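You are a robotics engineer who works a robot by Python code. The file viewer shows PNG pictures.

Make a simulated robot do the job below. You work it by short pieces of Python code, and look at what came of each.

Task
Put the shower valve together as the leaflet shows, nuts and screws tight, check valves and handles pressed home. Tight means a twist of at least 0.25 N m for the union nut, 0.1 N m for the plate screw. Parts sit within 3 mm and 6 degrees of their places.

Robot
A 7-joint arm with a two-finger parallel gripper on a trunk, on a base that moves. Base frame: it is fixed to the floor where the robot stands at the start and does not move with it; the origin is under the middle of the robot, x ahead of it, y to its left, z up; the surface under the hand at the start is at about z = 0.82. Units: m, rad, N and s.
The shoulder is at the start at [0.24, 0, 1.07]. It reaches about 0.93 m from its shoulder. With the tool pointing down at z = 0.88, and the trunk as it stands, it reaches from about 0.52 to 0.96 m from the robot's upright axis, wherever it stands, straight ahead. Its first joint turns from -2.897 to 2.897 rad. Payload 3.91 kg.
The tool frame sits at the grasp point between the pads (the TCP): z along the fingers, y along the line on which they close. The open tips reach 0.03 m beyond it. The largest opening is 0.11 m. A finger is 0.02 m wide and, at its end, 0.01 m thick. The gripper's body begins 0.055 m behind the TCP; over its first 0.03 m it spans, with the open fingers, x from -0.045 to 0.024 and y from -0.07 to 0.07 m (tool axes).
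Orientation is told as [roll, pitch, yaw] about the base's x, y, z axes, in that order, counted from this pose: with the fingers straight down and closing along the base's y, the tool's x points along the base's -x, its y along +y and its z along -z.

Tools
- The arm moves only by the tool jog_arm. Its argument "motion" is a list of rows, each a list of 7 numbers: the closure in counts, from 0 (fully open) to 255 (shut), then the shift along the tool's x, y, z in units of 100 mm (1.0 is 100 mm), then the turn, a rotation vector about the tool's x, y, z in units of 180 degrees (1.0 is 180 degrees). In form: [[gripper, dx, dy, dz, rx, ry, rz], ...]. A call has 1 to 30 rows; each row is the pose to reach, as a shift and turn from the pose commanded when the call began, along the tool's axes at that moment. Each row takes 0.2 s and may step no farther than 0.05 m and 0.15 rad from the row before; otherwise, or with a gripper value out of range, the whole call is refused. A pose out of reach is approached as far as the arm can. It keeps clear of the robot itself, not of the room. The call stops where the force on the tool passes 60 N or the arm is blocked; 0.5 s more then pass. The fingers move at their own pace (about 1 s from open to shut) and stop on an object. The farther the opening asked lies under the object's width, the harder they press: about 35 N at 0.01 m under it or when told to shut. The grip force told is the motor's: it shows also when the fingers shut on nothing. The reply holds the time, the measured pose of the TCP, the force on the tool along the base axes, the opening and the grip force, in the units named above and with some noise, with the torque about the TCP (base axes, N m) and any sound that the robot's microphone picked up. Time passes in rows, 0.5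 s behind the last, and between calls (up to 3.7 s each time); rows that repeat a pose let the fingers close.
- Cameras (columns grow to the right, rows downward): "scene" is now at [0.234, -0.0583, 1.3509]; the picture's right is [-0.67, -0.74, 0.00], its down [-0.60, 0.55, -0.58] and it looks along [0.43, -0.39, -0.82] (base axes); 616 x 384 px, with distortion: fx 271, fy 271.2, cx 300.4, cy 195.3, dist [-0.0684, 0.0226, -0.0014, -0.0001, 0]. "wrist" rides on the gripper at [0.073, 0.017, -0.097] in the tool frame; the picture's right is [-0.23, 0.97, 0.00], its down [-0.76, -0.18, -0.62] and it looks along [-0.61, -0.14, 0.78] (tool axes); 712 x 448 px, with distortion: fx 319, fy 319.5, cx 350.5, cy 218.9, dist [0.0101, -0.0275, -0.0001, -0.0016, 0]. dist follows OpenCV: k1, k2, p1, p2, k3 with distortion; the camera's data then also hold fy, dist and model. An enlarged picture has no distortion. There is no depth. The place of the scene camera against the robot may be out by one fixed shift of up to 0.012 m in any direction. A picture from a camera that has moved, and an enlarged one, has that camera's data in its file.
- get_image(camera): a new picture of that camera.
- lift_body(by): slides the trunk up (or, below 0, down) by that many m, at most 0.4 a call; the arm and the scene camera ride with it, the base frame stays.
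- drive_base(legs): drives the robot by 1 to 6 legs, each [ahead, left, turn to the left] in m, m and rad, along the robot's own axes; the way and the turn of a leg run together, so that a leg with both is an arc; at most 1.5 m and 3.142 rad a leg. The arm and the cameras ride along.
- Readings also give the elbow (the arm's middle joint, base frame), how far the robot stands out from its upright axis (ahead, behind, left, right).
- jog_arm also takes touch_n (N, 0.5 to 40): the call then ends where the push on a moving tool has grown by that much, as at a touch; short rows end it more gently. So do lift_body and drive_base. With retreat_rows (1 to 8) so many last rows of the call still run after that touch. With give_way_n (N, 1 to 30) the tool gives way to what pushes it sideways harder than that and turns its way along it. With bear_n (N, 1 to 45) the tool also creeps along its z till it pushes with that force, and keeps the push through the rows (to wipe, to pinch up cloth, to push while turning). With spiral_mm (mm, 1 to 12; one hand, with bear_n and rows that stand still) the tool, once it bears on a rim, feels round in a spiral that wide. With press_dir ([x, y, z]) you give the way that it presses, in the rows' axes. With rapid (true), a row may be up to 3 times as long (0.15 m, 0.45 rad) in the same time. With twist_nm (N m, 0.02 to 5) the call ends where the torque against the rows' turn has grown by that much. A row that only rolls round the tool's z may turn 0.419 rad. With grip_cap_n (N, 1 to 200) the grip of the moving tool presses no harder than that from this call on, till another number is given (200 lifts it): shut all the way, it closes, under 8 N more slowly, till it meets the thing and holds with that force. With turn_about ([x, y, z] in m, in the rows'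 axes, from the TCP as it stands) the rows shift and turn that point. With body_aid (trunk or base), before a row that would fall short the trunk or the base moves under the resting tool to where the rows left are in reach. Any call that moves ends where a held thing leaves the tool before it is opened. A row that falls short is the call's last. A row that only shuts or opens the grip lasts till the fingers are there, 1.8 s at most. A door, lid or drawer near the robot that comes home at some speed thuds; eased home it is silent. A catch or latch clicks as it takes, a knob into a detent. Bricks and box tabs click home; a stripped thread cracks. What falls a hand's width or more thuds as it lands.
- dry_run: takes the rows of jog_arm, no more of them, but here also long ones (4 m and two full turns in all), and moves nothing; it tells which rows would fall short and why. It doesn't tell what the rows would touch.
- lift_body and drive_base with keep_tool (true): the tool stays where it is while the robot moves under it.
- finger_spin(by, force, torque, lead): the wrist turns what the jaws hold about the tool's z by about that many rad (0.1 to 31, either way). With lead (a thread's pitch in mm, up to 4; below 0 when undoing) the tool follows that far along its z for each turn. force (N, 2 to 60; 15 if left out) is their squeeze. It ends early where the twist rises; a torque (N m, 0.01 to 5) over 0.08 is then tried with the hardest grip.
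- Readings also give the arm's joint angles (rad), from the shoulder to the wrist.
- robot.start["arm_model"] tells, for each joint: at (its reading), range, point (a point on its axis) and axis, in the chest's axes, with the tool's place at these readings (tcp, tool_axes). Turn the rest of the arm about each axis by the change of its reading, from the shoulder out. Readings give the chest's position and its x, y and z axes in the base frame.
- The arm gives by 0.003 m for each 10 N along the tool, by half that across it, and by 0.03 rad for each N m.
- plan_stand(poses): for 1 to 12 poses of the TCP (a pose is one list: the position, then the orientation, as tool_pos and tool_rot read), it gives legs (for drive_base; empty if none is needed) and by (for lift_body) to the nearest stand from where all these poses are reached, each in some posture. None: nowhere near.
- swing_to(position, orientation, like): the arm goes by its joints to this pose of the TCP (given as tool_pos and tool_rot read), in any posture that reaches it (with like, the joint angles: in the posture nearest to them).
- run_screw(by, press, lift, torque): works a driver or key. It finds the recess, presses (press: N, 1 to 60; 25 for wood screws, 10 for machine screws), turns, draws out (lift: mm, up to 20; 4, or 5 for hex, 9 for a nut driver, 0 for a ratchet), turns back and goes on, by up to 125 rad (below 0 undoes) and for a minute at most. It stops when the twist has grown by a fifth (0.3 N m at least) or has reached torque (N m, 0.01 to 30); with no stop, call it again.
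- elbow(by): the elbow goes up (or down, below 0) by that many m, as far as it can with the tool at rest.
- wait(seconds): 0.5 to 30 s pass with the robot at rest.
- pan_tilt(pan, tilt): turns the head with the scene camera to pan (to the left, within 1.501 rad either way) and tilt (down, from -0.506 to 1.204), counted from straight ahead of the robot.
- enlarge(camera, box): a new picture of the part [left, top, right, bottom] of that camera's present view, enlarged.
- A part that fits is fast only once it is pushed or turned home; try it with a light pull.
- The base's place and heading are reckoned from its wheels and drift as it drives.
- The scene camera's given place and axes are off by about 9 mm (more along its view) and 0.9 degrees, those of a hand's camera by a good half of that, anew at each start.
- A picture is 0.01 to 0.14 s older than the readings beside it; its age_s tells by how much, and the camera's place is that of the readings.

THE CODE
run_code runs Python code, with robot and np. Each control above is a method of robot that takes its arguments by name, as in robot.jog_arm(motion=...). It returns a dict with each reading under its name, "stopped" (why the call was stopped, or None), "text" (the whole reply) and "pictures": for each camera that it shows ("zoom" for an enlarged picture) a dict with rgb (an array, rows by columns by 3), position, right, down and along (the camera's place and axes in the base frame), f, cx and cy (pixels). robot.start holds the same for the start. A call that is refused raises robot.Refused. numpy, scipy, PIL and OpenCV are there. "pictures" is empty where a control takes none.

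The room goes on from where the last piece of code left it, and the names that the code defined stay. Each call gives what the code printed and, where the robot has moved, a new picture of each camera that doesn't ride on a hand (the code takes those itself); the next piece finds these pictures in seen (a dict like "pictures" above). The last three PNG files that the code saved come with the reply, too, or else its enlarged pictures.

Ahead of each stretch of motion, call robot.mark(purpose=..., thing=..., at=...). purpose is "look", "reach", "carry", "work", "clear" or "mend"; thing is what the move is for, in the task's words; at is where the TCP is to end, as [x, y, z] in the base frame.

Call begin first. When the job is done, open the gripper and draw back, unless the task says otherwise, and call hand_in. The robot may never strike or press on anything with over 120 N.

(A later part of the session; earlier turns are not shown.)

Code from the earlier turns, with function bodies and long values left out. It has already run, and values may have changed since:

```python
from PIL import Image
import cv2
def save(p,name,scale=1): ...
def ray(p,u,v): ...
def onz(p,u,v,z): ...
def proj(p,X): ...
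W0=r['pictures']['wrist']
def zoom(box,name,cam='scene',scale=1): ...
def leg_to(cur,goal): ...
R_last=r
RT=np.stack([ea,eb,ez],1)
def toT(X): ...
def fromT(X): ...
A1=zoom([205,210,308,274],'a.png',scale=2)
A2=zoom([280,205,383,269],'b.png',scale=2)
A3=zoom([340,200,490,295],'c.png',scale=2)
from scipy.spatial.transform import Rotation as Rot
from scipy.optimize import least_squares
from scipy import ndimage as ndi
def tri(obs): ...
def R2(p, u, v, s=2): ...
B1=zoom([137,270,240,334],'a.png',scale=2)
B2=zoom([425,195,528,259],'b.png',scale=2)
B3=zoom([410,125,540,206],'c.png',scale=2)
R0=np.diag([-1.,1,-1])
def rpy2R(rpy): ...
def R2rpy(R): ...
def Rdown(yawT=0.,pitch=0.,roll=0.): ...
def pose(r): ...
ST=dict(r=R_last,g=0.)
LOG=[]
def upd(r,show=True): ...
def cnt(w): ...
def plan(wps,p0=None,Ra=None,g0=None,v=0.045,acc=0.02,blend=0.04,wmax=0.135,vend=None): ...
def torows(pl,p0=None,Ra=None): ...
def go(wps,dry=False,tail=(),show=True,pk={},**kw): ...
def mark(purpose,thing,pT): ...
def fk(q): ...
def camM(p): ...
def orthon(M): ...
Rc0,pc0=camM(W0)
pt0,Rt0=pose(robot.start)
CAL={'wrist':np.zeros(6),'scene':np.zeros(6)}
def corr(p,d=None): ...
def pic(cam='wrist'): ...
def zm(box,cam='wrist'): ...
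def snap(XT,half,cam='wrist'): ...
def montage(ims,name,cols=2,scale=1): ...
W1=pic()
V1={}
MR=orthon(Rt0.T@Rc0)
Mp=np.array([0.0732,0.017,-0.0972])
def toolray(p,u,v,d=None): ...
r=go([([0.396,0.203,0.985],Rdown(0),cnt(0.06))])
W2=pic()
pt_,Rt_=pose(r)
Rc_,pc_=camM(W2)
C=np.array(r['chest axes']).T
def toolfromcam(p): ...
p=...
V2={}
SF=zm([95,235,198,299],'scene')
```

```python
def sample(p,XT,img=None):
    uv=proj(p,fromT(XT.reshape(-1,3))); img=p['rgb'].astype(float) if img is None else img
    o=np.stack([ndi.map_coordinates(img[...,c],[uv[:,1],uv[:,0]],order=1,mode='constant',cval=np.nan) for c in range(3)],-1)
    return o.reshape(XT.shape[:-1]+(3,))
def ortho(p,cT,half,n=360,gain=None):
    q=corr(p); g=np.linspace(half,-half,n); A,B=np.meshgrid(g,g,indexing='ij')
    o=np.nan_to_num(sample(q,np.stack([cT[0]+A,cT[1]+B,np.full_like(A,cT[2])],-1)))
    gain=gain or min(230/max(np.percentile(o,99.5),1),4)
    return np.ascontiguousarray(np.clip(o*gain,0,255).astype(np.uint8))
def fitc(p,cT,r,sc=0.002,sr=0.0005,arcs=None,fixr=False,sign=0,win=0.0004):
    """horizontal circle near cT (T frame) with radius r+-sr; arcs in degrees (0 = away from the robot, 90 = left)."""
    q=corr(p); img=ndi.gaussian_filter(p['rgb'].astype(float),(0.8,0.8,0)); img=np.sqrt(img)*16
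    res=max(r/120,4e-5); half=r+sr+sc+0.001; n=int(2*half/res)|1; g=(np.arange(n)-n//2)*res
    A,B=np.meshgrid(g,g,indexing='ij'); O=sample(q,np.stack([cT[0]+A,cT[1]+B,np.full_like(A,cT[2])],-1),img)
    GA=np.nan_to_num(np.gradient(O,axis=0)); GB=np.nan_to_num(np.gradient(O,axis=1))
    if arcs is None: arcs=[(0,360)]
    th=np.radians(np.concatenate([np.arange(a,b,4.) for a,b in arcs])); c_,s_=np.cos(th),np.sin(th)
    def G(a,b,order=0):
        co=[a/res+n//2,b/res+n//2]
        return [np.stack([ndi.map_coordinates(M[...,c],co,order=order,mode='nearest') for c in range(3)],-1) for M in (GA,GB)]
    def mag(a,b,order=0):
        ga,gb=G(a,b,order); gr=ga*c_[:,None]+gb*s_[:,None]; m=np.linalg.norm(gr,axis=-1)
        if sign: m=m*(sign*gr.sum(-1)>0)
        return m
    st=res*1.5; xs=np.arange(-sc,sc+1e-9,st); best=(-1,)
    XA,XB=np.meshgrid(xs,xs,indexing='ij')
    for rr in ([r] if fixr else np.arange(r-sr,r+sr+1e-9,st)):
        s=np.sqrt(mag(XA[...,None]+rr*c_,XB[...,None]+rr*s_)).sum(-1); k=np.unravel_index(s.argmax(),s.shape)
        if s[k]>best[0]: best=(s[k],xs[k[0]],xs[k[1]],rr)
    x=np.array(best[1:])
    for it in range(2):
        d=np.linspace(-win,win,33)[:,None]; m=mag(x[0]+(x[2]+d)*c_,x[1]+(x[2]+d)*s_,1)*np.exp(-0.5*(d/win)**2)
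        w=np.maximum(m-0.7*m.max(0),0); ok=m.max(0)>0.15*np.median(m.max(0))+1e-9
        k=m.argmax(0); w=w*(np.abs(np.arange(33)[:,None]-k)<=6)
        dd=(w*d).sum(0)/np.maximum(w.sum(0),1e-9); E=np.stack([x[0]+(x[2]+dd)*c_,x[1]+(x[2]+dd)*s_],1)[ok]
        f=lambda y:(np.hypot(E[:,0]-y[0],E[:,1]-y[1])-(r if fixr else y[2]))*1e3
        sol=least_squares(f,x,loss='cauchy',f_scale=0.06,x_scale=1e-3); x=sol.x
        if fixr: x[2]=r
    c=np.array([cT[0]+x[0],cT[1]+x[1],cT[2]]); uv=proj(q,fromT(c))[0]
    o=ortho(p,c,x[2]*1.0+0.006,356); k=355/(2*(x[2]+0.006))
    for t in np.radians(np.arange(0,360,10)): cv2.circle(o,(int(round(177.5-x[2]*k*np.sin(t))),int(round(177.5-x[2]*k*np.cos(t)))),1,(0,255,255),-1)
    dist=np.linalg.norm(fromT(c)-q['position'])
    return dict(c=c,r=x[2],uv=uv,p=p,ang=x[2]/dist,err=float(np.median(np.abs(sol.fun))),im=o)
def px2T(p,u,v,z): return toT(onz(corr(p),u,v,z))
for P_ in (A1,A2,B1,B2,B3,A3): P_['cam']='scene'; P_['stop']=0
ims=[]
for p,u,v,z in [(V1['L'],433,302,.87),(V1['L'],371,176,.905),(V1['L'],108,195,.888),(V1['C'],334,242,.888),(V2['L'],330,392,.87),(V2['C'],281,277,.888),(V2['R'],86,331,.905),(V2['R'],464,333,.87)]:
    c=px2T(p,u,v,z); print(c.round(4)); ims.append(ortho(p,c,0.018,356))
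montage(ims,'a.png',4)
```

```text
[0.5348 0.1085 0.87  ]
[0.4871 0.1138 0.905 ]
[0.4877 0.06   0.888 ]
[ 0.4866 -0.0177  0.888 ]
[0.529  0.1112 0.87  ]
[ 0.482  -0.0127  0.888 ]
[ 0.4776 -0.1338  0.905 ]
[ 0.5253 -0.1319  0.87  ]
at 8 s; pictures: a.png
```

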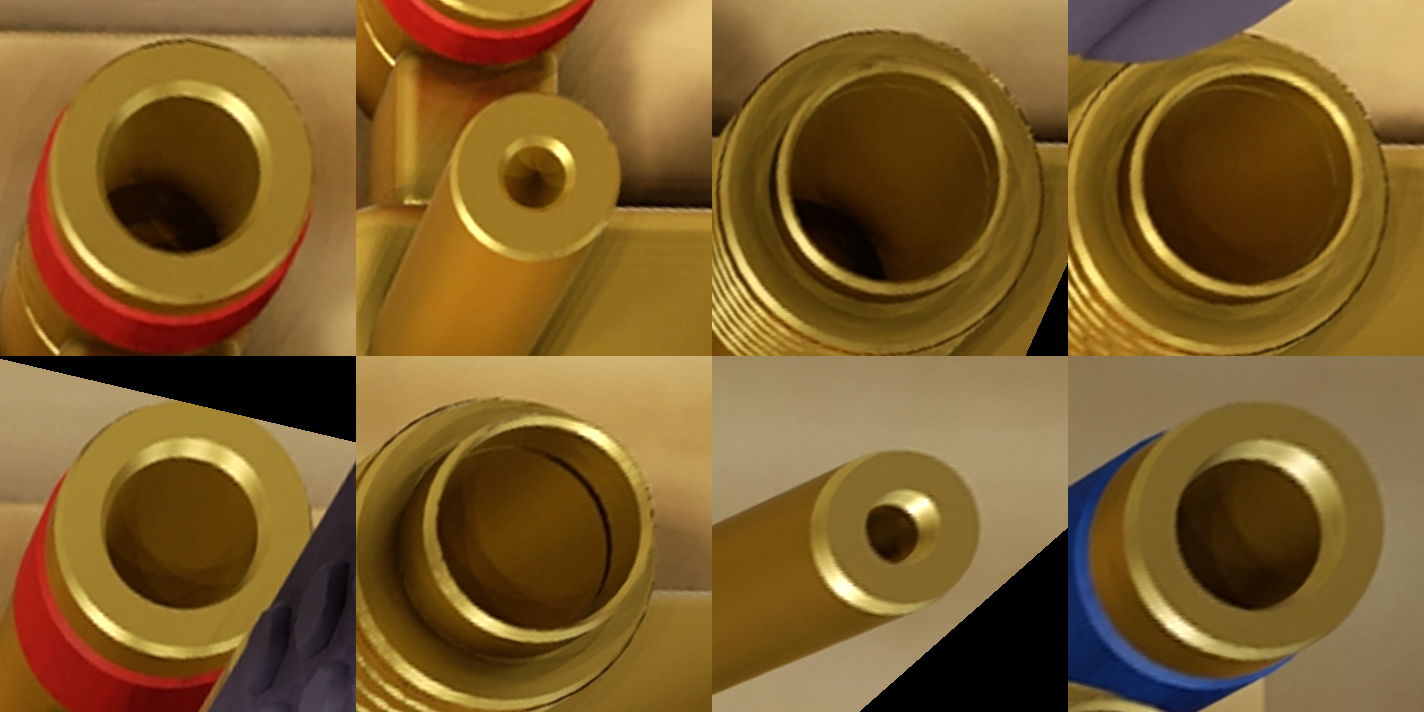

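```python
OBS=[]
def add(name,p,u,v,z,r,**kw):
    f=fitc(p,px2T(p,u,v,z),r,**kw); f['name']=name; OBS.append(f); print(name,p['cam'],p['stop'],f['c'].round(4),round(f['r'],5),round(f['err'],3)); return f
add('inl_r',V1['L'],433,302,.87,.0087); add('post_l',V1['L'],371,176,.905,.0037,sc=.001); add('boss_l',V1['L'],108,195,.888,.0109); add('boss_c',V1['C'],334,242,.888,.0109)
add('boss_r',V1['R'],406,193,.888,.0109); add('post_r',V1['R'],131,282,.905,.0037,sc=.001); add('inl_b',V1['R'],390,356,.87,.0087)
add('inl_r',V2['L'],330,392,.87,.0087); add('boss_c',V2['C'],281,277,.888,.0109); add('post_r',V2['R'],86,331,.905,.0037,sc=.001); add('inl_b',V2['R'],464,333,.87,.0087); add('boss_r',V2['R'],413,221,.888,.0109)
add('g1',V1['g'],374,240,.84,.0162,sr=.001); add('g1',V2['g'],528,215,.84,.0162,sr=.001)
add('red',V1['red'],369,268,.845,.0143,sr=.002); add('red',V2['red'],394,271,.845,.0143,sr=.002)
add('cv1',V1['cv'],355,233,.85,.0095,sr=.001); add('cv1',V2['cv'],346,245,.85,.0095,sr=.001)
montage([f['im'] for f in OBS[:12]],'a.png',4); montage([f['im'] for f in OBS[12:]],'b.png',4)
```

```text
inl_r wrist 0 [0.5351 0.1082 0.87  ] 0.00792 0.022
post_l wrist 0 [0.4872 0.1137 0.905 ] 0.0031 0.013
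boss_l wrist 0 [0.4878 0.0596 0.888 ] 0.01064 0.021
boss_c wrist 0 [ 0.4865 -0.0179  0.888 ] 0.01062 0.018
boss_r wrist 0 [ 0.4852 -0.0955  0.888 ] 0.01057 0.015
post_r wrist 0 [ 0.4829 -0.1452  0.905 ] 0.00305 0.034
inl_b wrist 0 [ 0.5316 -0.1424  0.87  ] 0.00887 0.025
inl_r wrist 1 [0.5301 0.1103 0.87  ] 0.00866 0.025
boss_c wrist 1 [ 0.4827 -0.0131  0.888 ] 0.01032 0.028
post_r wrist 1 [ 0.4784 -0.1351  0.905 ] 0.0037 0.039
inl_b wrist 1 [ 0.5262 -0.1335  0.87  ] 0.00863 0.022
boss_r wrist 1 [ 0.4815 -0.0888  0.888 ] 0.01027 0.059
g1 wrist 0 [0.5691 0.4004 0.84  ] 0.01713 0.02
g1 wrist 1 [0.5659 0.3979 0.84  ] 0.01698 0.025
red wrist 0 [0.4559 0.4302 0.845 ] 0.01375 0.037
red wrist 1 [0.4544 0.4279 0.845 ] 0.01324 0.022
cv1 wrist 0 [0.3932 0.1797 0.85  ] 0.0106 0.05
cv1 wrist 1 [0.3933 0.179  0.85  ] 0.01065 0.029
at 8 s; pictures: a.png, b.png
```

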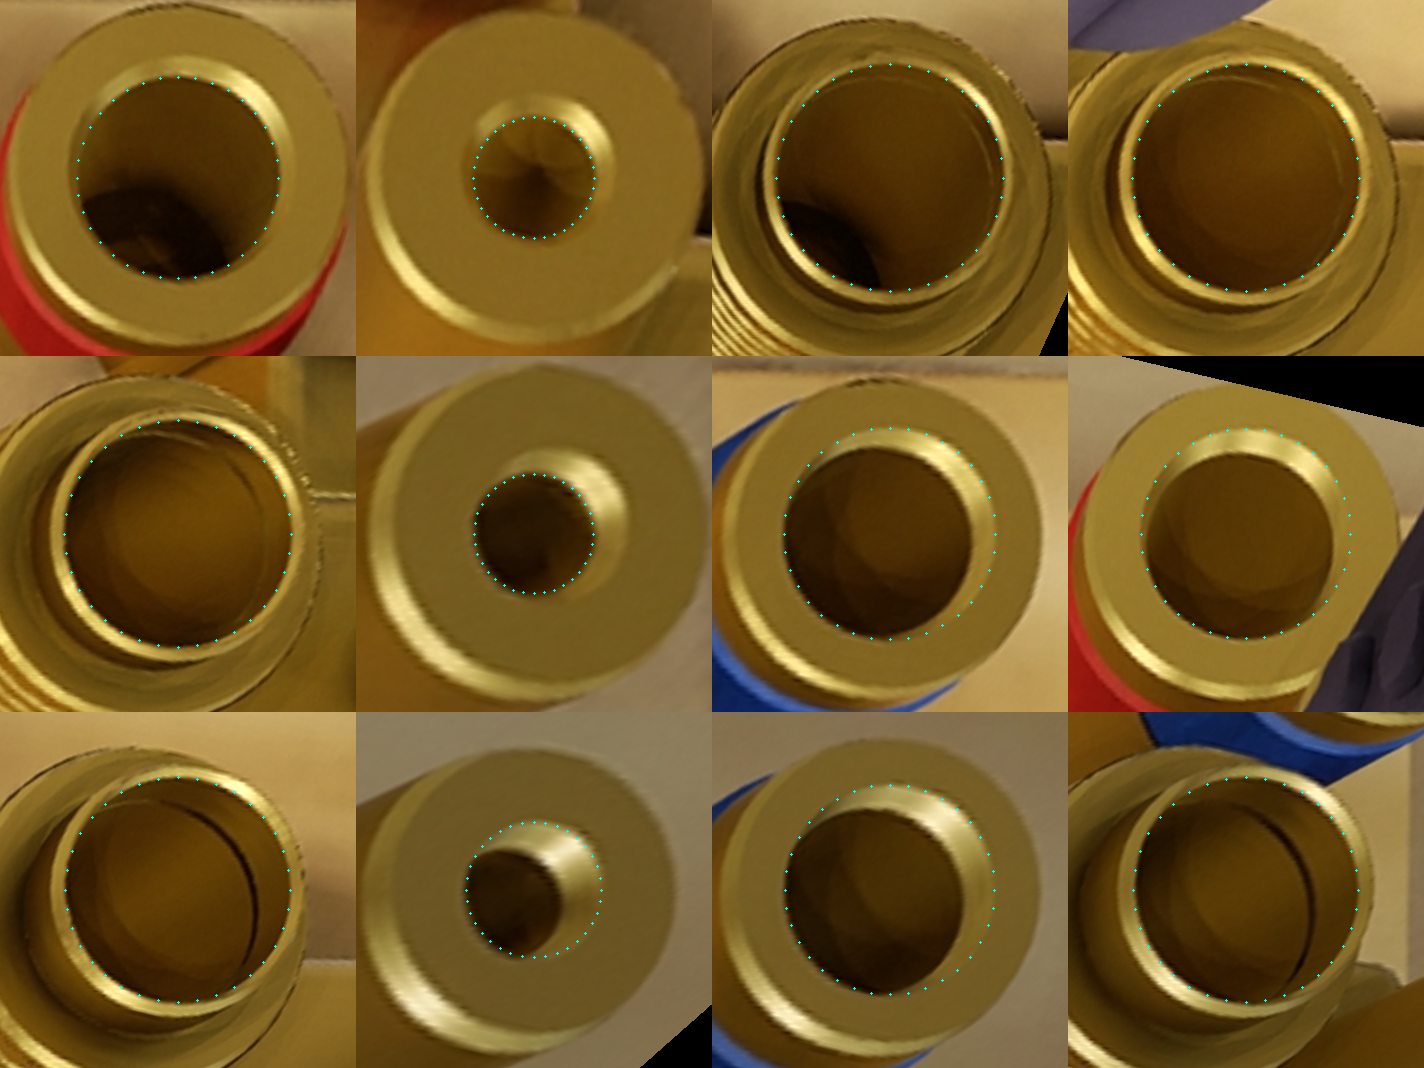

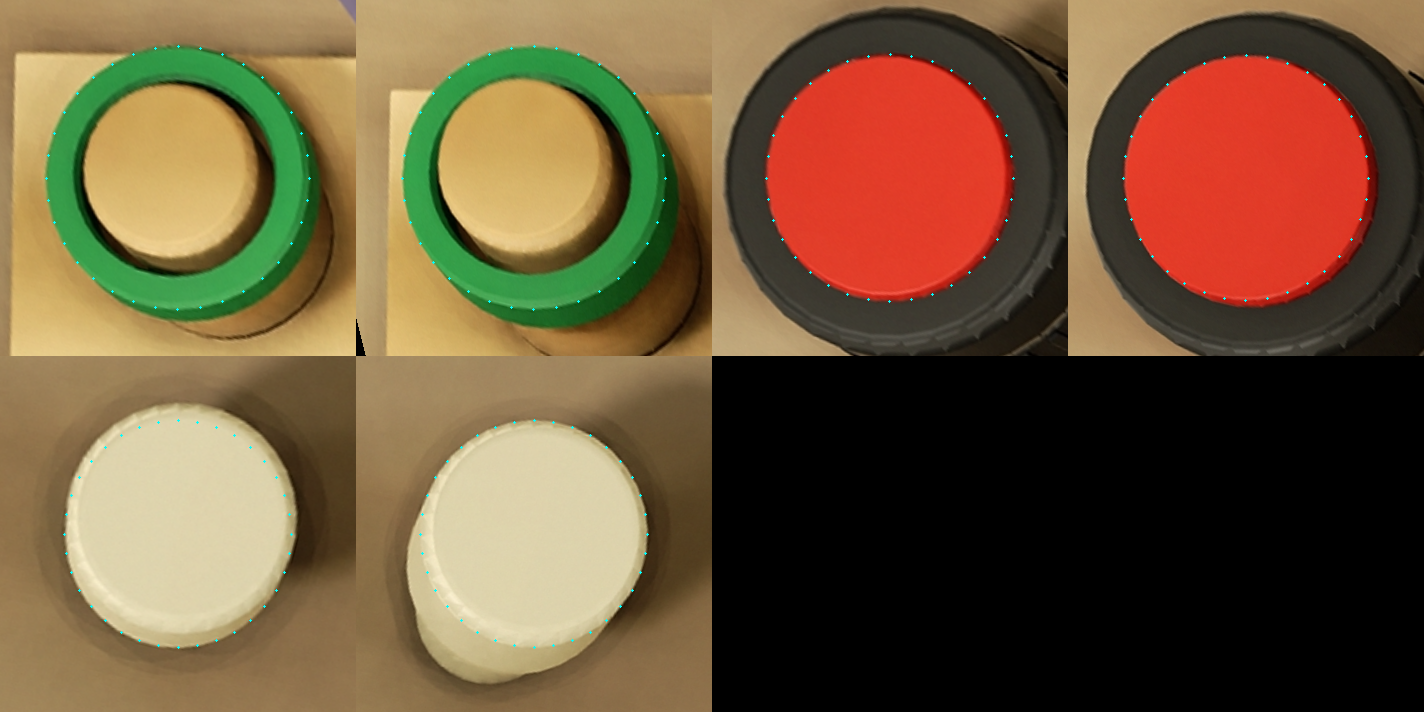

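```python
def refit(i,r,**kw):
    f=OBS[i]; g=fitc(f['p'],f['c'],r,**kw); g['name']=f['name']; OBS[i]=g; print(g['name'],g['c'].round(4),round(g['r'],5),round(g['err'],3)); return g['im']
ims=[refit(0,.0089,sr=.00015,sc=.0015,win=.0002),refit(1,.00382,sr=.0001,sc=.0012,win=.0002),refit(5,.00382,sr=.0001,sc=.0012,win=.0002),refit(16,.0109,sr=.0003,sc=.0015,arcs=[(-150,60)],win=.0002)]
n0=len(OBS)
def half(u): return (u+.5)/2-.5
for nm,P_,u,v,z,r_,kw in [('inl_r',A1,310,255,.88,.0088,{}),('post_l',A1,219,376,.915,.0038,{}),('boss_l',A1,563,397,.898,.0104,{}),('boss_c',A1,1024,361,.898,.0104,{}),('boss_r',A2,579,383,.898,.0104,{}),('inl_b',A2,777,204,.88,.0088,{}),('post_r',A2,897,307,.915,.0038,{})]:
    add(nm,P_,half(u),half(v),z,r_,sr=.0002,sc=.0012,win=.0003)
montage(ims+[f['im'] for f in OBS[n0:]],'a.png',4)
```

```text
inl_r [0.536  0.1079 0.87  ] 0.00875 0.041
post_l [0.4878 0.1133 0.905 ] 0.00377 0.027
post_r [ 0.4833 -0.1462  0.905 ] 0.00386 0.019
cv1 [0.3947 0.1793 0.85  ] 0.01075 0.011
inl_r scene 0 [0.5315 0.1293 0.88  ] 0.0084 0.032
post_l scene 0 [0.4819 0.1334 0.915 ] 0.00343 0.042
boss_l scene 0 [0.484  0.0796 0.898 ] 0.01072 0.031
boss_c scene 0 [4.836e-01 4.000e-04 8.980e-01] 0.0107 0.026
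boss_r scene 0 [ 0.4833 -0.0787  0.898 ] 0.01067 0.024
inl_b scene 0 [ 0.5313 -0.1268  0.88  ] 0.00894 0.017
post_r scene 0 [ 0.4818 -0.1324  0.915 ] 0.00384 0.019
at 8 s; pictures: a.png
```

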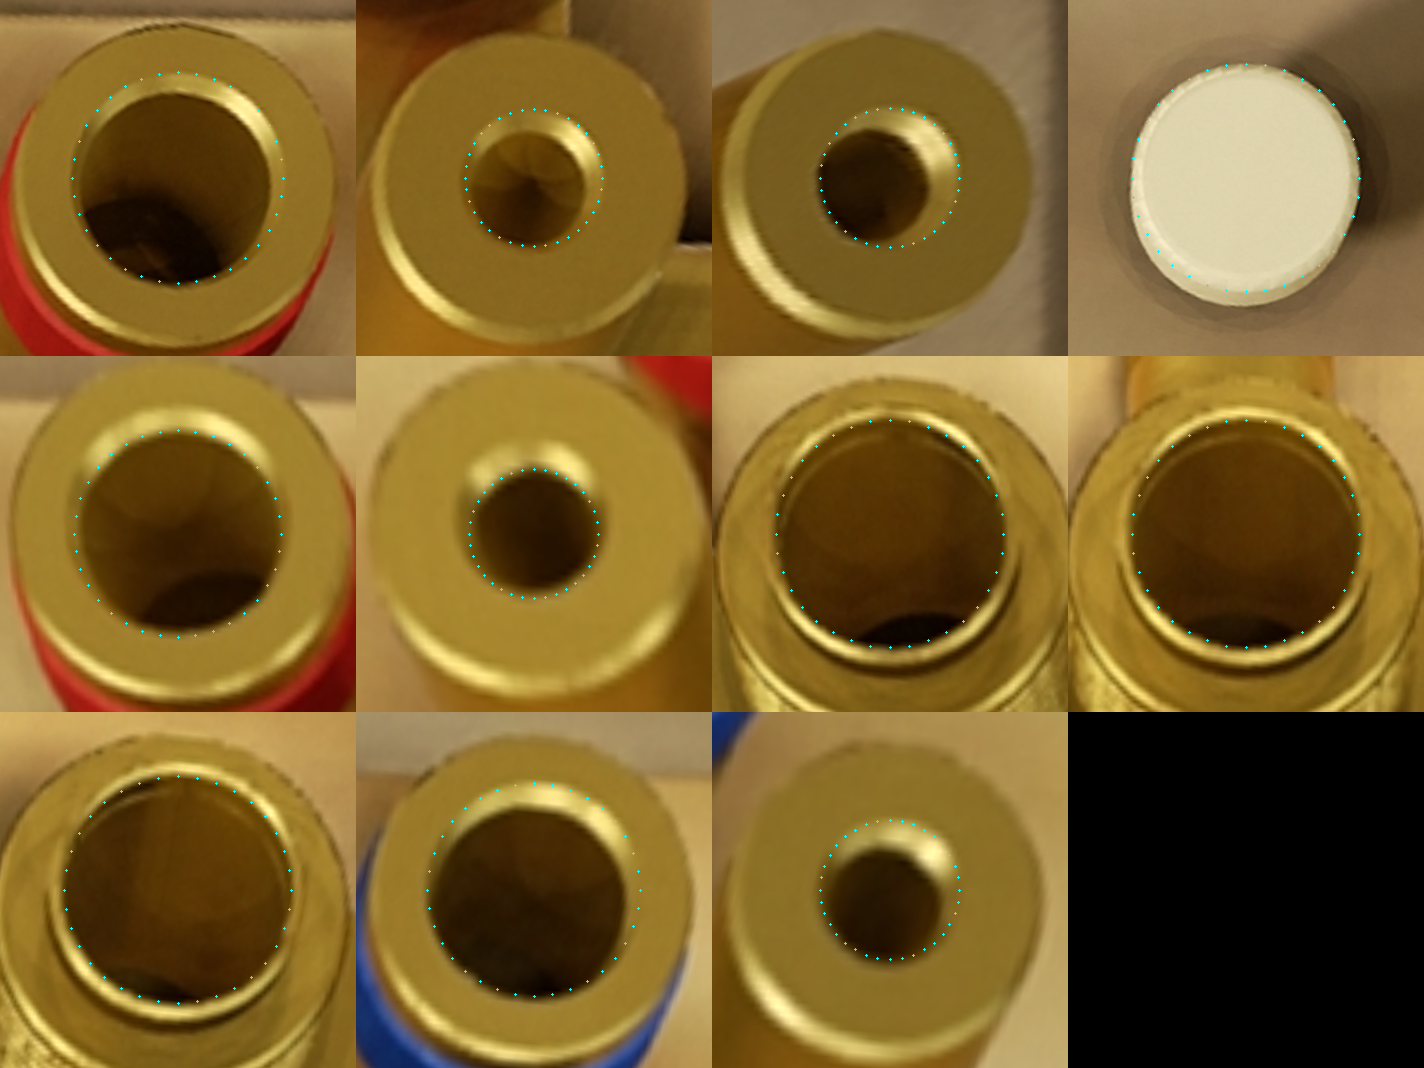

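```python
refit(n0,.009,sr=.00008,sc=.0012,win=.0002); refit(n0+1,.00387,sr=.00005,sc=.001,win=.0002)
FC=[(V1['fl'],363,121,1,-1,.1101),(V1['fl'],465,305,-1,-1,.1101),(V1['fr'],204,129,1,1,.1101),(V2['fl'],294,60,1,-1,.0599),(V2['fl'],377,243,-1,-1,.0599),(V2['fr'],223,77,1,1,.0599)]
FS=[(SF,half(474),half(573),1,1,.0599,W2),(SF,half(515),half(440),-1,1,.0599,W2),(SF,half(937),half(526),1,-1,.0599,W2)]
PTS={}
def BA(obs,sp=0.0003,sa=0.0007,verbose=True,extra=None):
    names=sorted({f['name'] for f in obs}); stops=sorted({f['p']['stop'] for f in obs if f['p']['cam']=='wrist'})
    X0=np.array([PTS.get(n,np.mean([f['c'] for f in obs if f['name']==n],0)) for n in names])
    x0=np.concatenate([CAL['wrist'],CAL['scene'],[0.0095,0.0005,0.03],X0.ravel(),np.zeros(6*len(stops))]); k0=15+X0.size
    def pj(q,X):
        Y=X-q['position']; z=Y@q['along']; return np.array([Y@q['right'],Y@q['down']])/z,z
    def nrm(p,uv):
        d=ray(p,*uv); return np.array([d@p['right'],d@p['down']])/(d@p['along'])
    NO=[nrm(corr(f['p'],np.zeros(6)),f['uv']) for f in obs]
    def res(x,detail=False):
        X=dict(zip(names,x[15:k0].reshape(-1,3))); D=dict(zip(stops,x[k0:].reshape(-1,6))); out=[]; cache={}
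        for f,no in zip(obs,NO):
            p=f['p']; key=(p['cam'],p['stop'])
            if key not in cache: cache[key]=corr(p,x[:6]+D[p['stop']] if p['cam']=='wrist' else x[6:12])
            n,z=pj(cache[key],fromT(X[f['name']])); e=(n-no)*z
            out+=list(e/f.get('sig',0.00015))
            if detail: print(f['name'],key,(e*1e3).round(2),'r',round(f['ang']*np.linalg.norm(fromT(X[f['name']])-cache[key]['position'])*1e3,2))
        Rn=MR@Rot.from_rotvec(x[3:6]).as_matrix(); q=dict(position=Mp+MR@x[:3],right=Rn[:,0],down=Rn[:,1],along=Rn[:,2])
        for p,u,v,sx,sy,w in FC:
            n,z=pj(q,np.array([sx*x[12],sy*(w/2+x[13]),x[14]])); e=(n-nrm(p,(u,v)))*z; out+=list(e/0.0002)
            if detail: print('finger',(e*1e3).round(2))
        for p,u,v,sx,sy,w,Wp in FS:
            pt,Rt=toolfromcam(Wp); n,z=pj(corr(p,x[6:12]),pt+Rt@np.array([sx*x[12],sy*(w/2+x[13]),x[14]])); e=(n-nrm(p,(u,v)))*z; out+=list(e/0.0004)
            if detail: print('finger scene',(e*1e3).round(2))
        out+=list(x[:3]/0.004)+list(x[3:6]/0.007)+list(x[6:9]/0.01)+list(x[9:12]/0.012)+[(x[12]-.0095)/.0007,(x[13]-.0005)/.001,(x[14]-.03)/.0005]
        out+=list((x[k0:].reshape(-1,6)/np.array([sp]*3+[sa]*3)).ravel())
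        for a,b in (('boss_l','boss_c'),('boss_r','boss_c'),('inl_r','inl_b'),('post_l','post_r')):
            if a in X and b in X: out.append((X[a][2]-X[b][2])/0.0002)
        if extra: out+=extra(X)
        return np.array(out)
    s=least_squares(res,x0,x_scale=1e-3,loss='soft_l1',f_scale=2.0); x=s.x
    sd=np.sqrt(np.diag(np.linalg.pinv(s.jac.T@s.jac)))
    if verbose: res(x,True)
    print('cost',2*s.cost,len(s.fun)-len(x)); print('wrist',(x[:6]*1e3).round(2),(sd[:6]*1e3).round(2)); print('scene',(x[6:12]*1e3).round(2),(sd[6:12]*1e3).round(2)); print('finger',(x[12:15]*1e3).round(2))
    for i,n in enumerate(names): PTS[n]=x[15+3*i:18+3*i].copy(); print(n,PTS[n].round(4),(sd[15+3*i:18+3*i]*1e3).round(2))
    for s_,d in zip(stops,x[k0:].reshape(-1,6)): print('stop',s_,(d*1e3).round(2))
    CAL['wrist']=x[:6].copy(); CAL['scene']=x[6:12].copy()
BA(OBS)
```

```text
inl_r [0.5327 0.1293 0.88  ] 0.00903 0.01
post_l [0.4829 0.1336 0.915 ] 0.0039 0.01
inl_r ('wrist', 0) [-0.14 -0.02] r 9.11
post_l ('wrist', 0) [-0.   -0.04] r 3.93
boss_l ('wrist', 0) [-0.05  0.01] r 11.0
boss_c ('wrist', 0) [-0.06  0.  ] r 11.0
boss_r ('wrist', 0) [-0.03 -0.  ] r 10.96
post_r ('wrist', 0) [0.13 0.05] r 4.04
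inl_b ('wrist', 0) [0.06 0.03] r 9.26
inl_r ('wrist', 1) [0.11 0.09] r 9.24
boss_c ('wrist', 1) [ 0.05 -0.09] r 10.92
post_r ('wrist', 1) [-0.08 -0.01] r 3.99
inl_b ('wrist', 1) [-0.01  0.03] r 9.24
boss_r ('wrist', 1) [-0.01 -0.09] r 10.88
g1 ('wrist', 0) [-0.03  0.01] r 17.4
g1 ('wrist', 1) [ 0.03 -0.01] r 17.42
red ('wrist', 0) [ 0.05 -0.04] r 13.86
red ('wrist', 1) [-0.05  0.04] r 13.42
cv1 ('wrist', 0) [-0.02 -0.01] r 10.99
cv1 ('wrist', 1) [0.02 0.01] r 11.03
inl_r ('scene', 0) [-0.03  0.05] r 9.18
post_l ('scene', 0) [ 0.   -0.04] r 3.96
boss_l ('scene', 0) [-0.05 -0.01] r 10.86
boss_c ('scene', 0) [-0.01 -0.06] r 10.87
boss_r ('scene', 0) [-0.03 -0.09] r 10.87
inl_b ('scene', 0) [0.04 0.08] r 9.17
post_r ('scene', 0) [0.03 0.05] r 3.94
finger [ 0.05 -0.08]
finger [-0.13 -0.15]
finger [ 0.11 -0.06]
finger [ 0.09 -0.11]
finger [-0.05  0.6 ]
finger [-0.02  0.1 ]
finger scene [ 0.18 -0.12]
finger scene [0.19 0.53]
finger scene [-0.11 -0.12]
cost 34.323173765506866 42
wrist [ 2.74  0.75 -6.73 -1.48 -3.34 -1.76] [0.42 0.57 0.83 3.02 2.61 1.77]
scene [ 8.36 -2.16  7.82 -9.44 28.33  3.33] [2.84 2.13 1.66 4.19 5.3  2.06]
finger [ 9.47  0.47 30.06]
boss_c [ 0.4889 -0.0239  0.8833] [0.78 0.93 1.08]
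boss_l [0.49   0.0565 0.8832] [0.7  0.66 1.08]
boss_r [ 0.4877 -0.1045  0.8833] [0.91 1.27 1.1 ]
cv1 [0.3931 0.1803 0.8475] [0.63 0.48 1.57]
g1 [0.5698 0.405  0.839 ] [1.27 1.24 1.82]
inl_b [ 0.5374 -0.1558  0.8621] [1.16 1.64 1.34]
inl_r [0.5412 0.1057 0.8621] [0.86 0.67 1.33]
post_l [0.4911 0.1117 0.8983] [0.65 0.51 1.09]
post_r [ 0.4871 -0.1599  0.8983] [1.  1.5 1.1]
red [0.4538 0.4333 0.8469] [1.   1.37 1.77]
stop 0 [-0.51 -0.03  0.04  0.19  0.03 -1.15]
stop 1 [ 0.28 -0.07  0.03 -0.12 -0.16  0.86]
at 8 s; pictures: none, as the robot has not moved
```

```python
def here():
    p,R=toolfromcam(ST['wrist']); return p,R
def look(show=True):
    W=pic(); p,R=toolfromcam(W); ST['pc']=(p,R); ST['pc_at']=len(LOG)
    if show: print('  cam-tool',toT(p).round(4),Rot.from_matrix(RT.T@R@R0.T).as_euler('xyz').round(4))
    return W
def cur():
    if ST.get('pc_at')!=len(LOG): look(False)
    return ST['pc']
def go(wps,dry=False,tail=(),show=True,pk={},**kw):
    p0,Ra=cur(); pl=plan(wps,p0,Ra,**pk)
    for g in tail: pl.append((pl[-1][0],pl[-1][1],pl[-1][2] if g is None else g))
    rows=torows(pl,p0,Ra)
    if dry:
        print(len(rows),robot.dry_run(motion=rows)['text']); return
    assert len(rows)<=30,len(rows)
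    r=robot.jog_arm(motion=rows,**kw); ST['g']=rows[-1][0]
    upd(r,show); look(show); return r
c=PTS['cv1']
mark('reach','check valve',[c[0],c[1],0.868])
r=go([([c[0],c[1],0.915],Rdown(0),cnt(0.045)),([c[0],c[1],0.895],)])
W3=ST['wrist']; save(W3,'a.png',2)
V3={'cv':snap(c-[0,0,.012],0.024),'C':snap(PTS['boss_c'],.025),'red':snap(PTS['red'],.025),'fl':zm([255,150,373,224]),'fr':zm([350,135,468,209])}
montage([V3['cv'],V3['red'],V3['fl'],V3['fr']],'b.png')
```

```text
t 9.9 T [0.3945 0.1813 0.8931] rpyT [-0.002 -0.006  0.005] F [-0.3 -0.3  0.2] M [-0.02 -0.03  0.02] w 0.0448 gf 0.0 q [-1.836, 1.634, 1.489, 2.501, 1.47, 1.564, 2.468] stopped: None
   > joints allow a turn about the tool's z of: [0.524, -4.887]
  cam-tool [0.3932 0.1806 0.8946] [-0.001  -0.0065  0.0043]
at 10 s; pictures: scene, a.png, b.png
```

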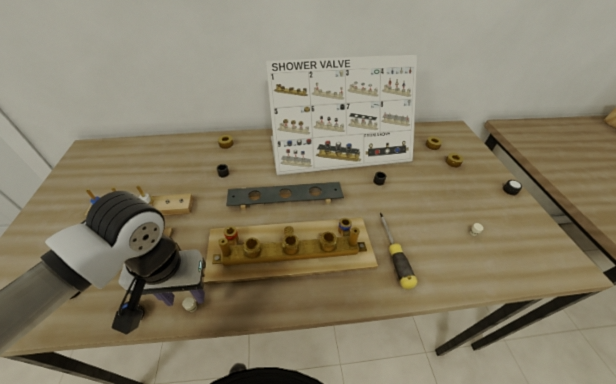

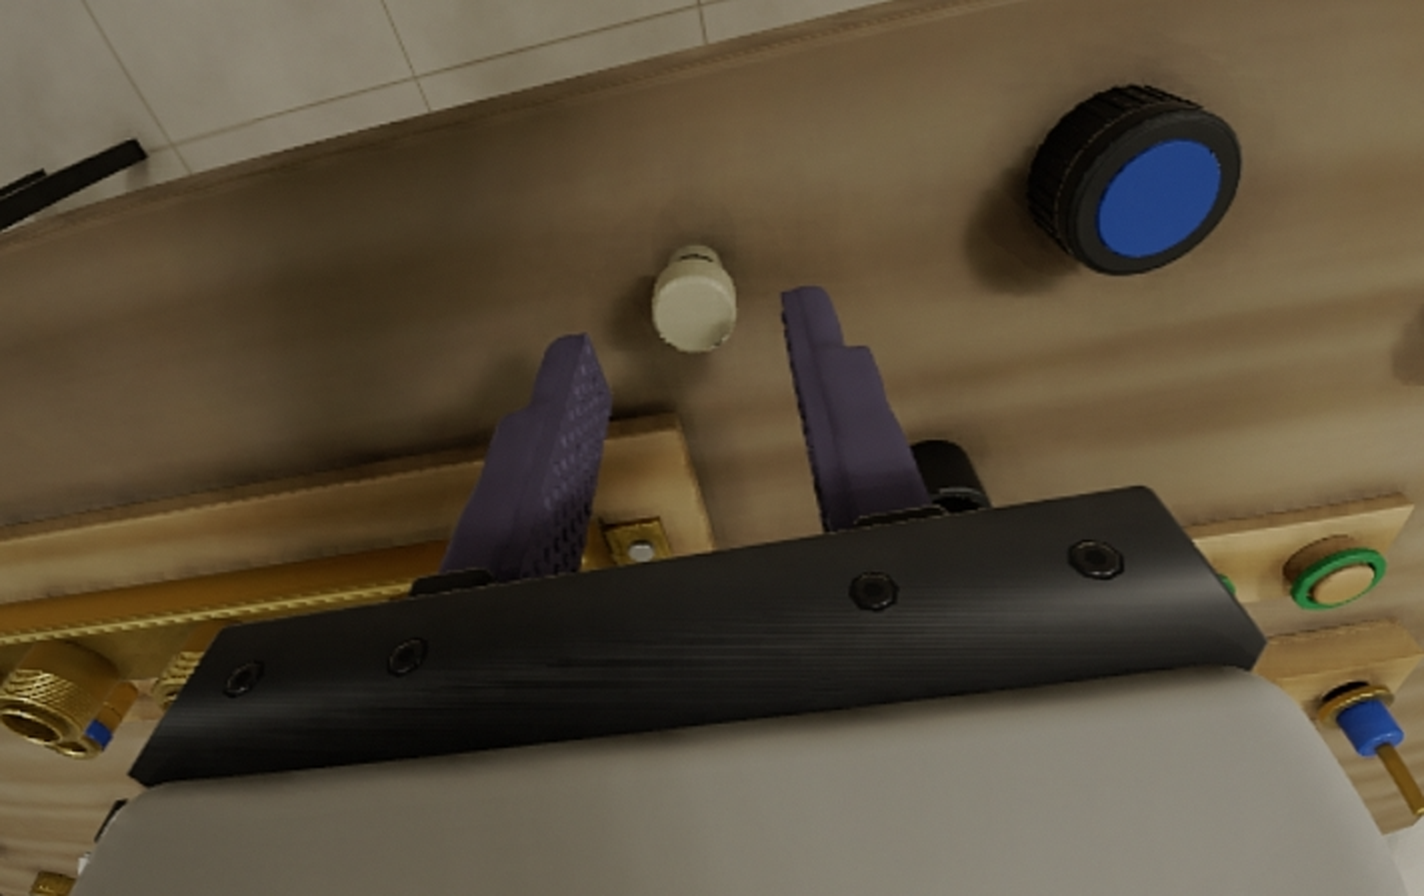

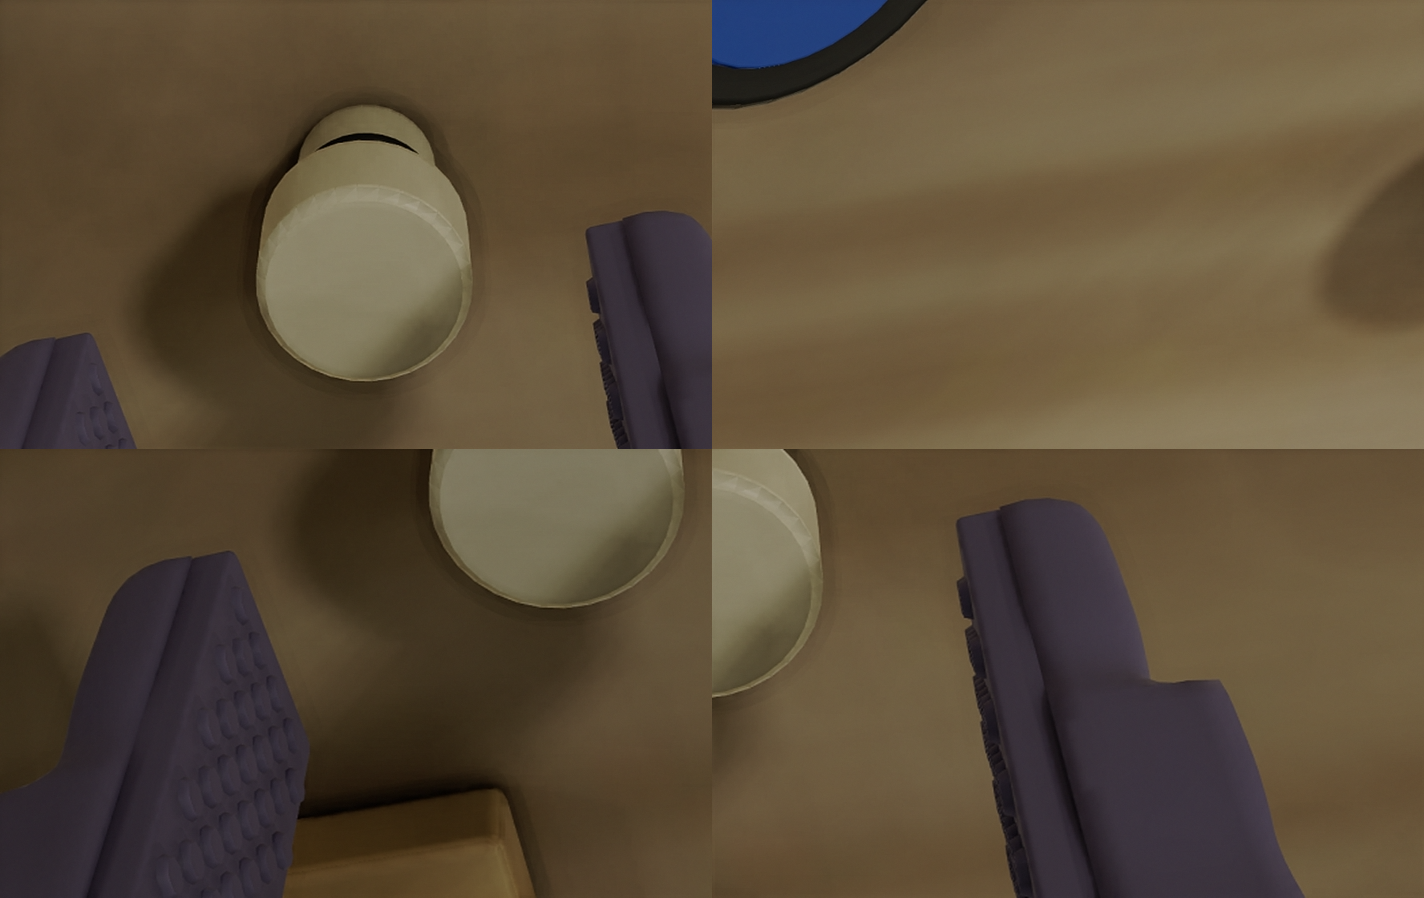

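```python
def zat(p,u,v,ab,r):
    """height at which the ray through a pixel first meets the upright cylinder of radius r about ab"""
    q=corr(p); o=toT(q['position']); d=toT(ray(q,u,v)); e=o[:2]-np.array(ab[:2]); A=d[:2]@d[:2]; B=e@d[:2]; C=e@e-r*r
    t=(-B-np.sqrt(max(B*B-A*C,0)))/A; return o[2]+t*d[2]
def addc(name,p,c,r,**kw):
    f=fitc(p,np.array(c,float),r,**kw); f['name']=name; OBS.append(f); print(name,p['cam'],p['stop'],f['c'].round(4),round(f['r'],5),round(f['err'],3)); return f
f1=addc('cv1',V3['cv'],PTS['cv1'],.011,sr=.0003,sc=.002,arcs=[(-110,110)],win=.0002)
f2=addc('boss_c',V3['C'],PTS['boss_c'],.0109,sr=.0002,sc=.003)
Vg=snap(PTS['g1'],.025); f3=addc('g1',Vg,PTS['g1'],.0174,sr=.0003,sc=.004)
FC+=[(V3['fl'],235,101,1,-1,.0448),(V3['fr'],244,69,1,1,.0448)]
montage([f1['im'],f2['im'],f3['im']],'a.png',3)
BA(OBS,verbose=False)
c=PTS['cv1']
print('head bottom',zat(V3['cv'],367,141,c,.011),'head top edge',zat(V3['cv'],365,185,c,.011),'foot',zat(V3['cv'],367,105,c,.0076),'ring',zat(V3['cv'],367,134,c,.0076))
```

```text
cv1 wrist 2 [0.394  0.1808 0.8475] 0.01103 0.011
boss_c wrist 2 [ 0.491  -0.0254  0.8833] 0.01071 0.093
g1 wrist 2 [0.571  0.4064 0.839 ] 0.01763 0.05
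cost 38.83164425654629 52
wrist [ 2.38  0.64 -6.68 -2.23 -1.32 -0.98] [0.34 0.48 0.75 2.2  2.18 1.64]
scene [ 9.2  -0.41  9.82 -6.79 24.61  4.23] [2.66 1.68 1.25 3.11 4.82 1.91]
finger [ 9.46  0.46 30.05]
boss_c [ 0.4885 -0.0225  0.8842] [0.62 0.65 0.85]
boss_l [0.4897 0.0574 0.8841] [0.54 0.48 0.86]
boss_r [ 0.4874 -0.1026  0.8842] [0.75 0.88 0.87]
cv1 [0.393  0.1808 0.849 ] [0.49 0.33 1.08]
g1 [0.5693 0.405  0.8403] [0.93 0.81 1.26]
inl_b [ 0.5368 -0.1535  0.8633] [0.97 1.18 1.05]
inl_r [0.5407 0.1065 0.8633] [0.68 0.51 1.05]
post_l [0.4908 0.1123 0.8991] [0.51 0.38 0.89]
post_r [ 0.4868 -0.1578  0.8991] [0.85 1.05 0.89]
red [0.4537 0.4333 0.8479] [0.9  1.07 1.52]
stop 0 [-0.54 -0.12  0.13  0.35  0.17 -1.11]
stop 1 [ 0.44  0.09 -0.19 -0.46 -0.22  0.49]
stop 2 [-0.18 -0.15  0.16  0.23 -0.11  0.26]
head bottom 0.8390208991201354 head top edge 0.8493207770247819 foot 0.8214818042079726 ring 0.8293403117286318
at 10 s; pictures: a.png
```

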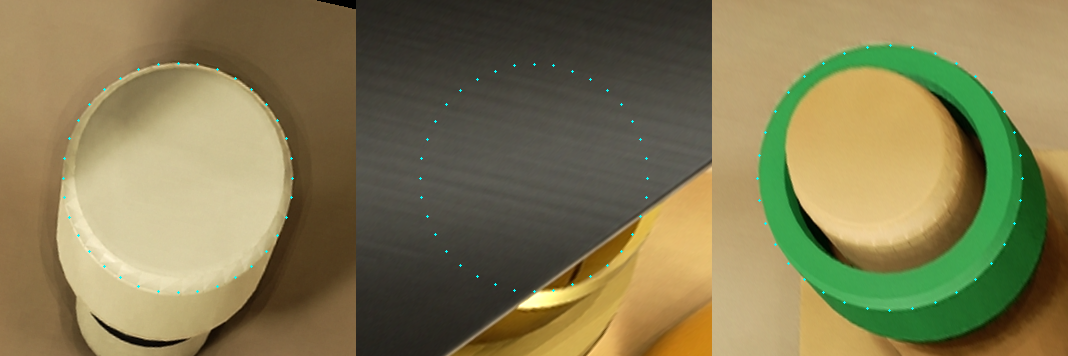

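```python
OBS[:]=[f for f in OBS if f is not f2]
Vr=snap(PTS['boss_r'],.025); f2=addc('boss_r',Vr,PTS['boss_r'],.0109,sr=.0002,sc=.003); save({'rgb':f2['im']},'b.png')
BA(OBS,verbose=False)
c=PTS['cv1']
r=go([([c[0],c[1],0.870],Rdown(0),cnt(0.034))],tail=(cnt(0.011),),pk=dict(acc=0.01))
W4=ST['wrist']; V4=zm([290,140,408,214]); save(V4,'a.png',2)
```

```text
boss_r wrist 2 [ 0.4884 -0.103   0.8842] 0.01071 0.121
cost 39.38493970820456 52
wrist [ 2.32  0.52 -6.83 -3.18 -0.9  -0.84] [0.33 0.48 0.75 2.18 2.13 1.64]
scene [ 9.54 -0.06  9.61 -5.71 24.02  4.09] [2.66 1.69 1.22 3.12 4.78 1.9 ]
finger [ 9.47  0.49 30.05]
boss_c [ 0.4888 -0.0226  0.8842] [0.63 0.63 0.87]
boss_l [0.49   0.0574 0.8841] [0.54 0.47 0.88]
boss_r [ 0.4877 -0.1027  0.8842] [0.75 0.85 0.88]
cv1 [0.3933 0.1808 0.8486] [0.48 0.32 1.07]
g1 [0.5694 0.4051 0.8406] [0.93 0.81 1.27]
inl_b [ 0.5372 -0.1535  0.8633] [0.97 1.14 1.06]
inl_r [0.5409 0.1066 0.8633] [0.68 0.5  1.05]
post_l [0.491  0.1123 0.8991] [0.52 0.37 0.9 ]
post_r [ 0.4871 -0.1579  0.8991] [0.85 1.02 0.9 ]
red [0.4537 0.4334 0.8481] [0.9  1.08 1.52]
stop 0 [-0.56 -0.13  0.11  0.39  0.24 -1.37]
stop 1 [ 0.48  0.1  -0.12 -0.51 -0.13  0.32]
stop 2 [-0.17 -0.17  0.08  0.25 -0.25  0.55]
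t 11.5 T [0.3934 0.1804 0.8706] rpyT [-0.003 -0.001 -0.003] F [ 0.1 -0.7  0.1] M [ 0.01 -0.01 -0.02] w 0.0203 gf 35.8 q [-1.829, 1.611, 1.567, 2.501, 1.543, 1.539, 2.473] stopped: None
   > joints allow a turn about the tool's z of: [0.524, -5.411]
  cam-tool [0.3925 0.1789 0.8698] [-0.0008 -0.0013 -0.0046]
at 12 s; pictures: scene, b.png, a.png
```

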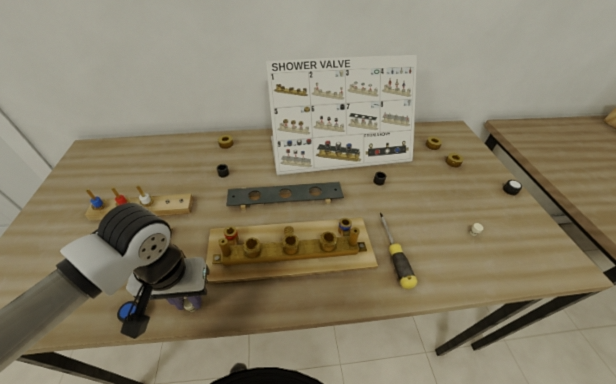

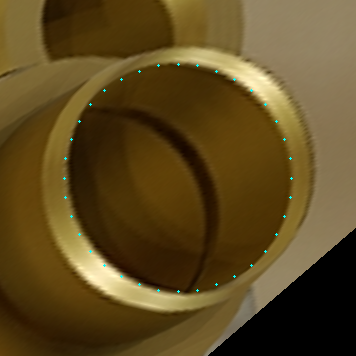

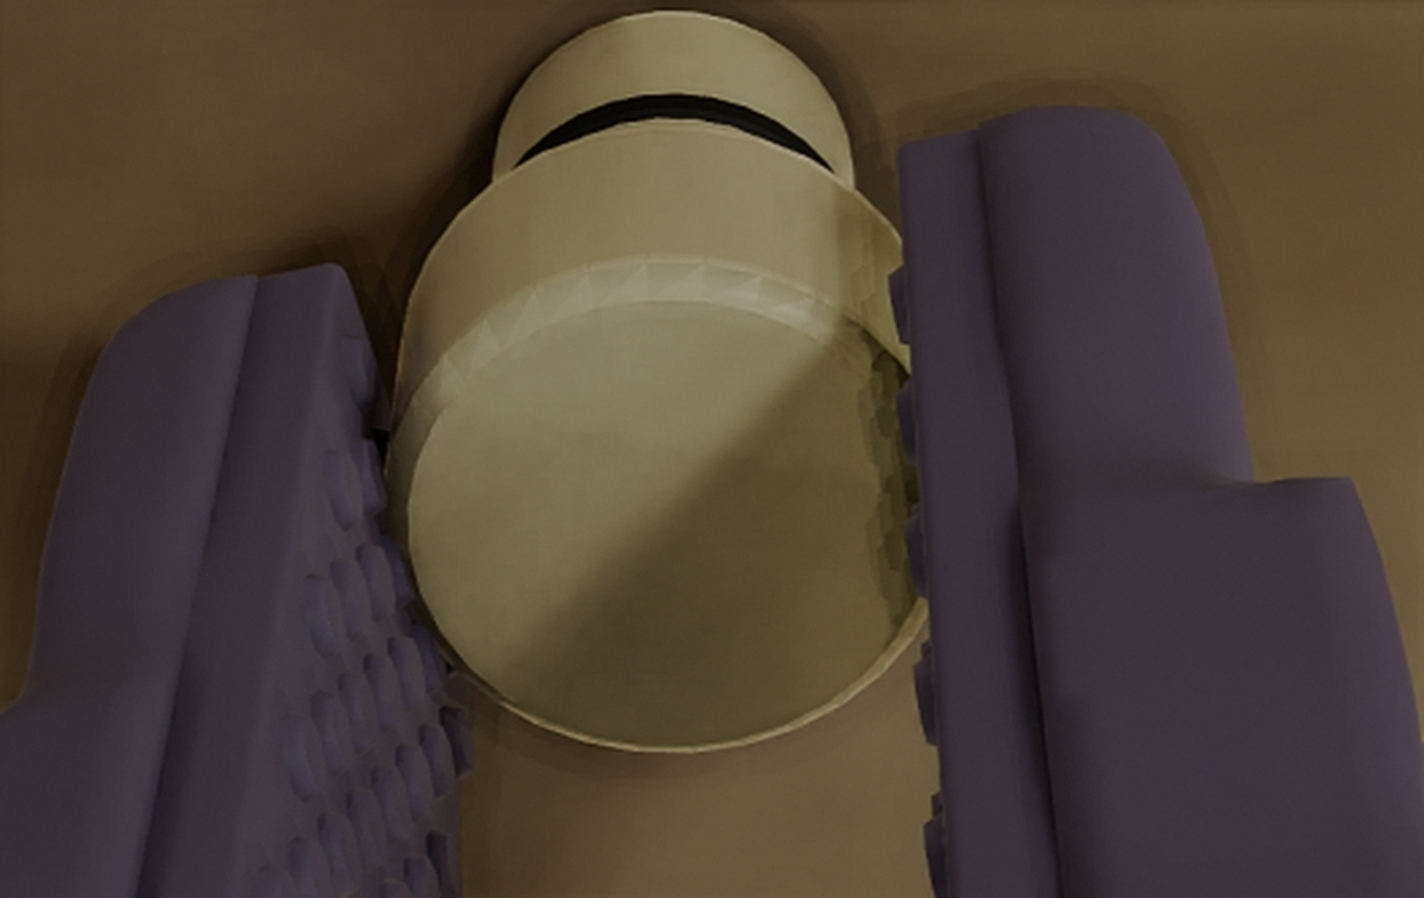

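```python
def intool(f,z=None):
    """centre of a fitted circle in the tool frame; the distance follows from its known radius z"""
    q=corr(f['p']); pt,Rt=toolfromcam(f['p']); X=fromT(f['c'])
    if z is not None: X=q['position']+(X-q['position'])*z/f['r']
    return Rt.T@(X-pt)
c=PTS['cv1']
f=fitc(V4,c,.011,sr=.0003,sc=.002,arcs=[(-60,50),(140,220)],win=.0002); print(f['c'].round(4),f['r'],intool(f).round(4))
f3=fitc(snap(PTS['g1'],.025),PTS['g1'],.0174,sr=.0003,sc=.005); print(f3['c'].round(4),f3['r'])
print(px2T(W2,472,57,.848))
fb2=fitc(V2['blue'],px2T(W2,472,57,.848),.0135,sr=.0004,sc=.003); print(fb2['c'].round(4),fb2['r'])
fb=fitc(snap(fb2['c'],.025),fb2['c'],.0135,sr=.0004,sc=.004); print(fb['c'].round(4),fb['r'])
montage([f['im'],f3['im'],fb2['im'],fb['im']],'b.png',4); save(W4,'a.png',2)
for r_ in LOG:
    p,R,pts=fk(r_['joint angles']); C=np.array(r_['chest axes']).T
    print(toT(C@p+r_['chest position']).round(4),Rot.from_matrix(RT.T@C@R@R0.T).as_euler('xyz').round(4),r_['robot x, y, heading'])
```

```text
[0.3918 0.1788 0.8486] 0.011022343020031328 [ 0.0007 -0.      0.0213]
[0.5668 0.4025 0.8406] 0.017630698091455663
[0.38760051 0.29265188 0.848     ]
[0.3887 0.2931 0.848 ] 0.013424267201494049
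[0.3871 0.2906 0.848 ] 0.013211683404492207
[0.396  0.204  0.9864] [ 0.0003  0.0021 -0.0021] [-0.0599, 0.073, -0.63]
[0.3922 0.1809 0.8942] [-0.001  -0.0055  0.0039] [-0.0599, 0.073, -0.63]
[0.3929 0.1807 0.8704] [-0.0016 -0.0011 -0.0053] [-0.0599, 0.073, -0.63]
at 12 s; pictures: b.png, a.png
```

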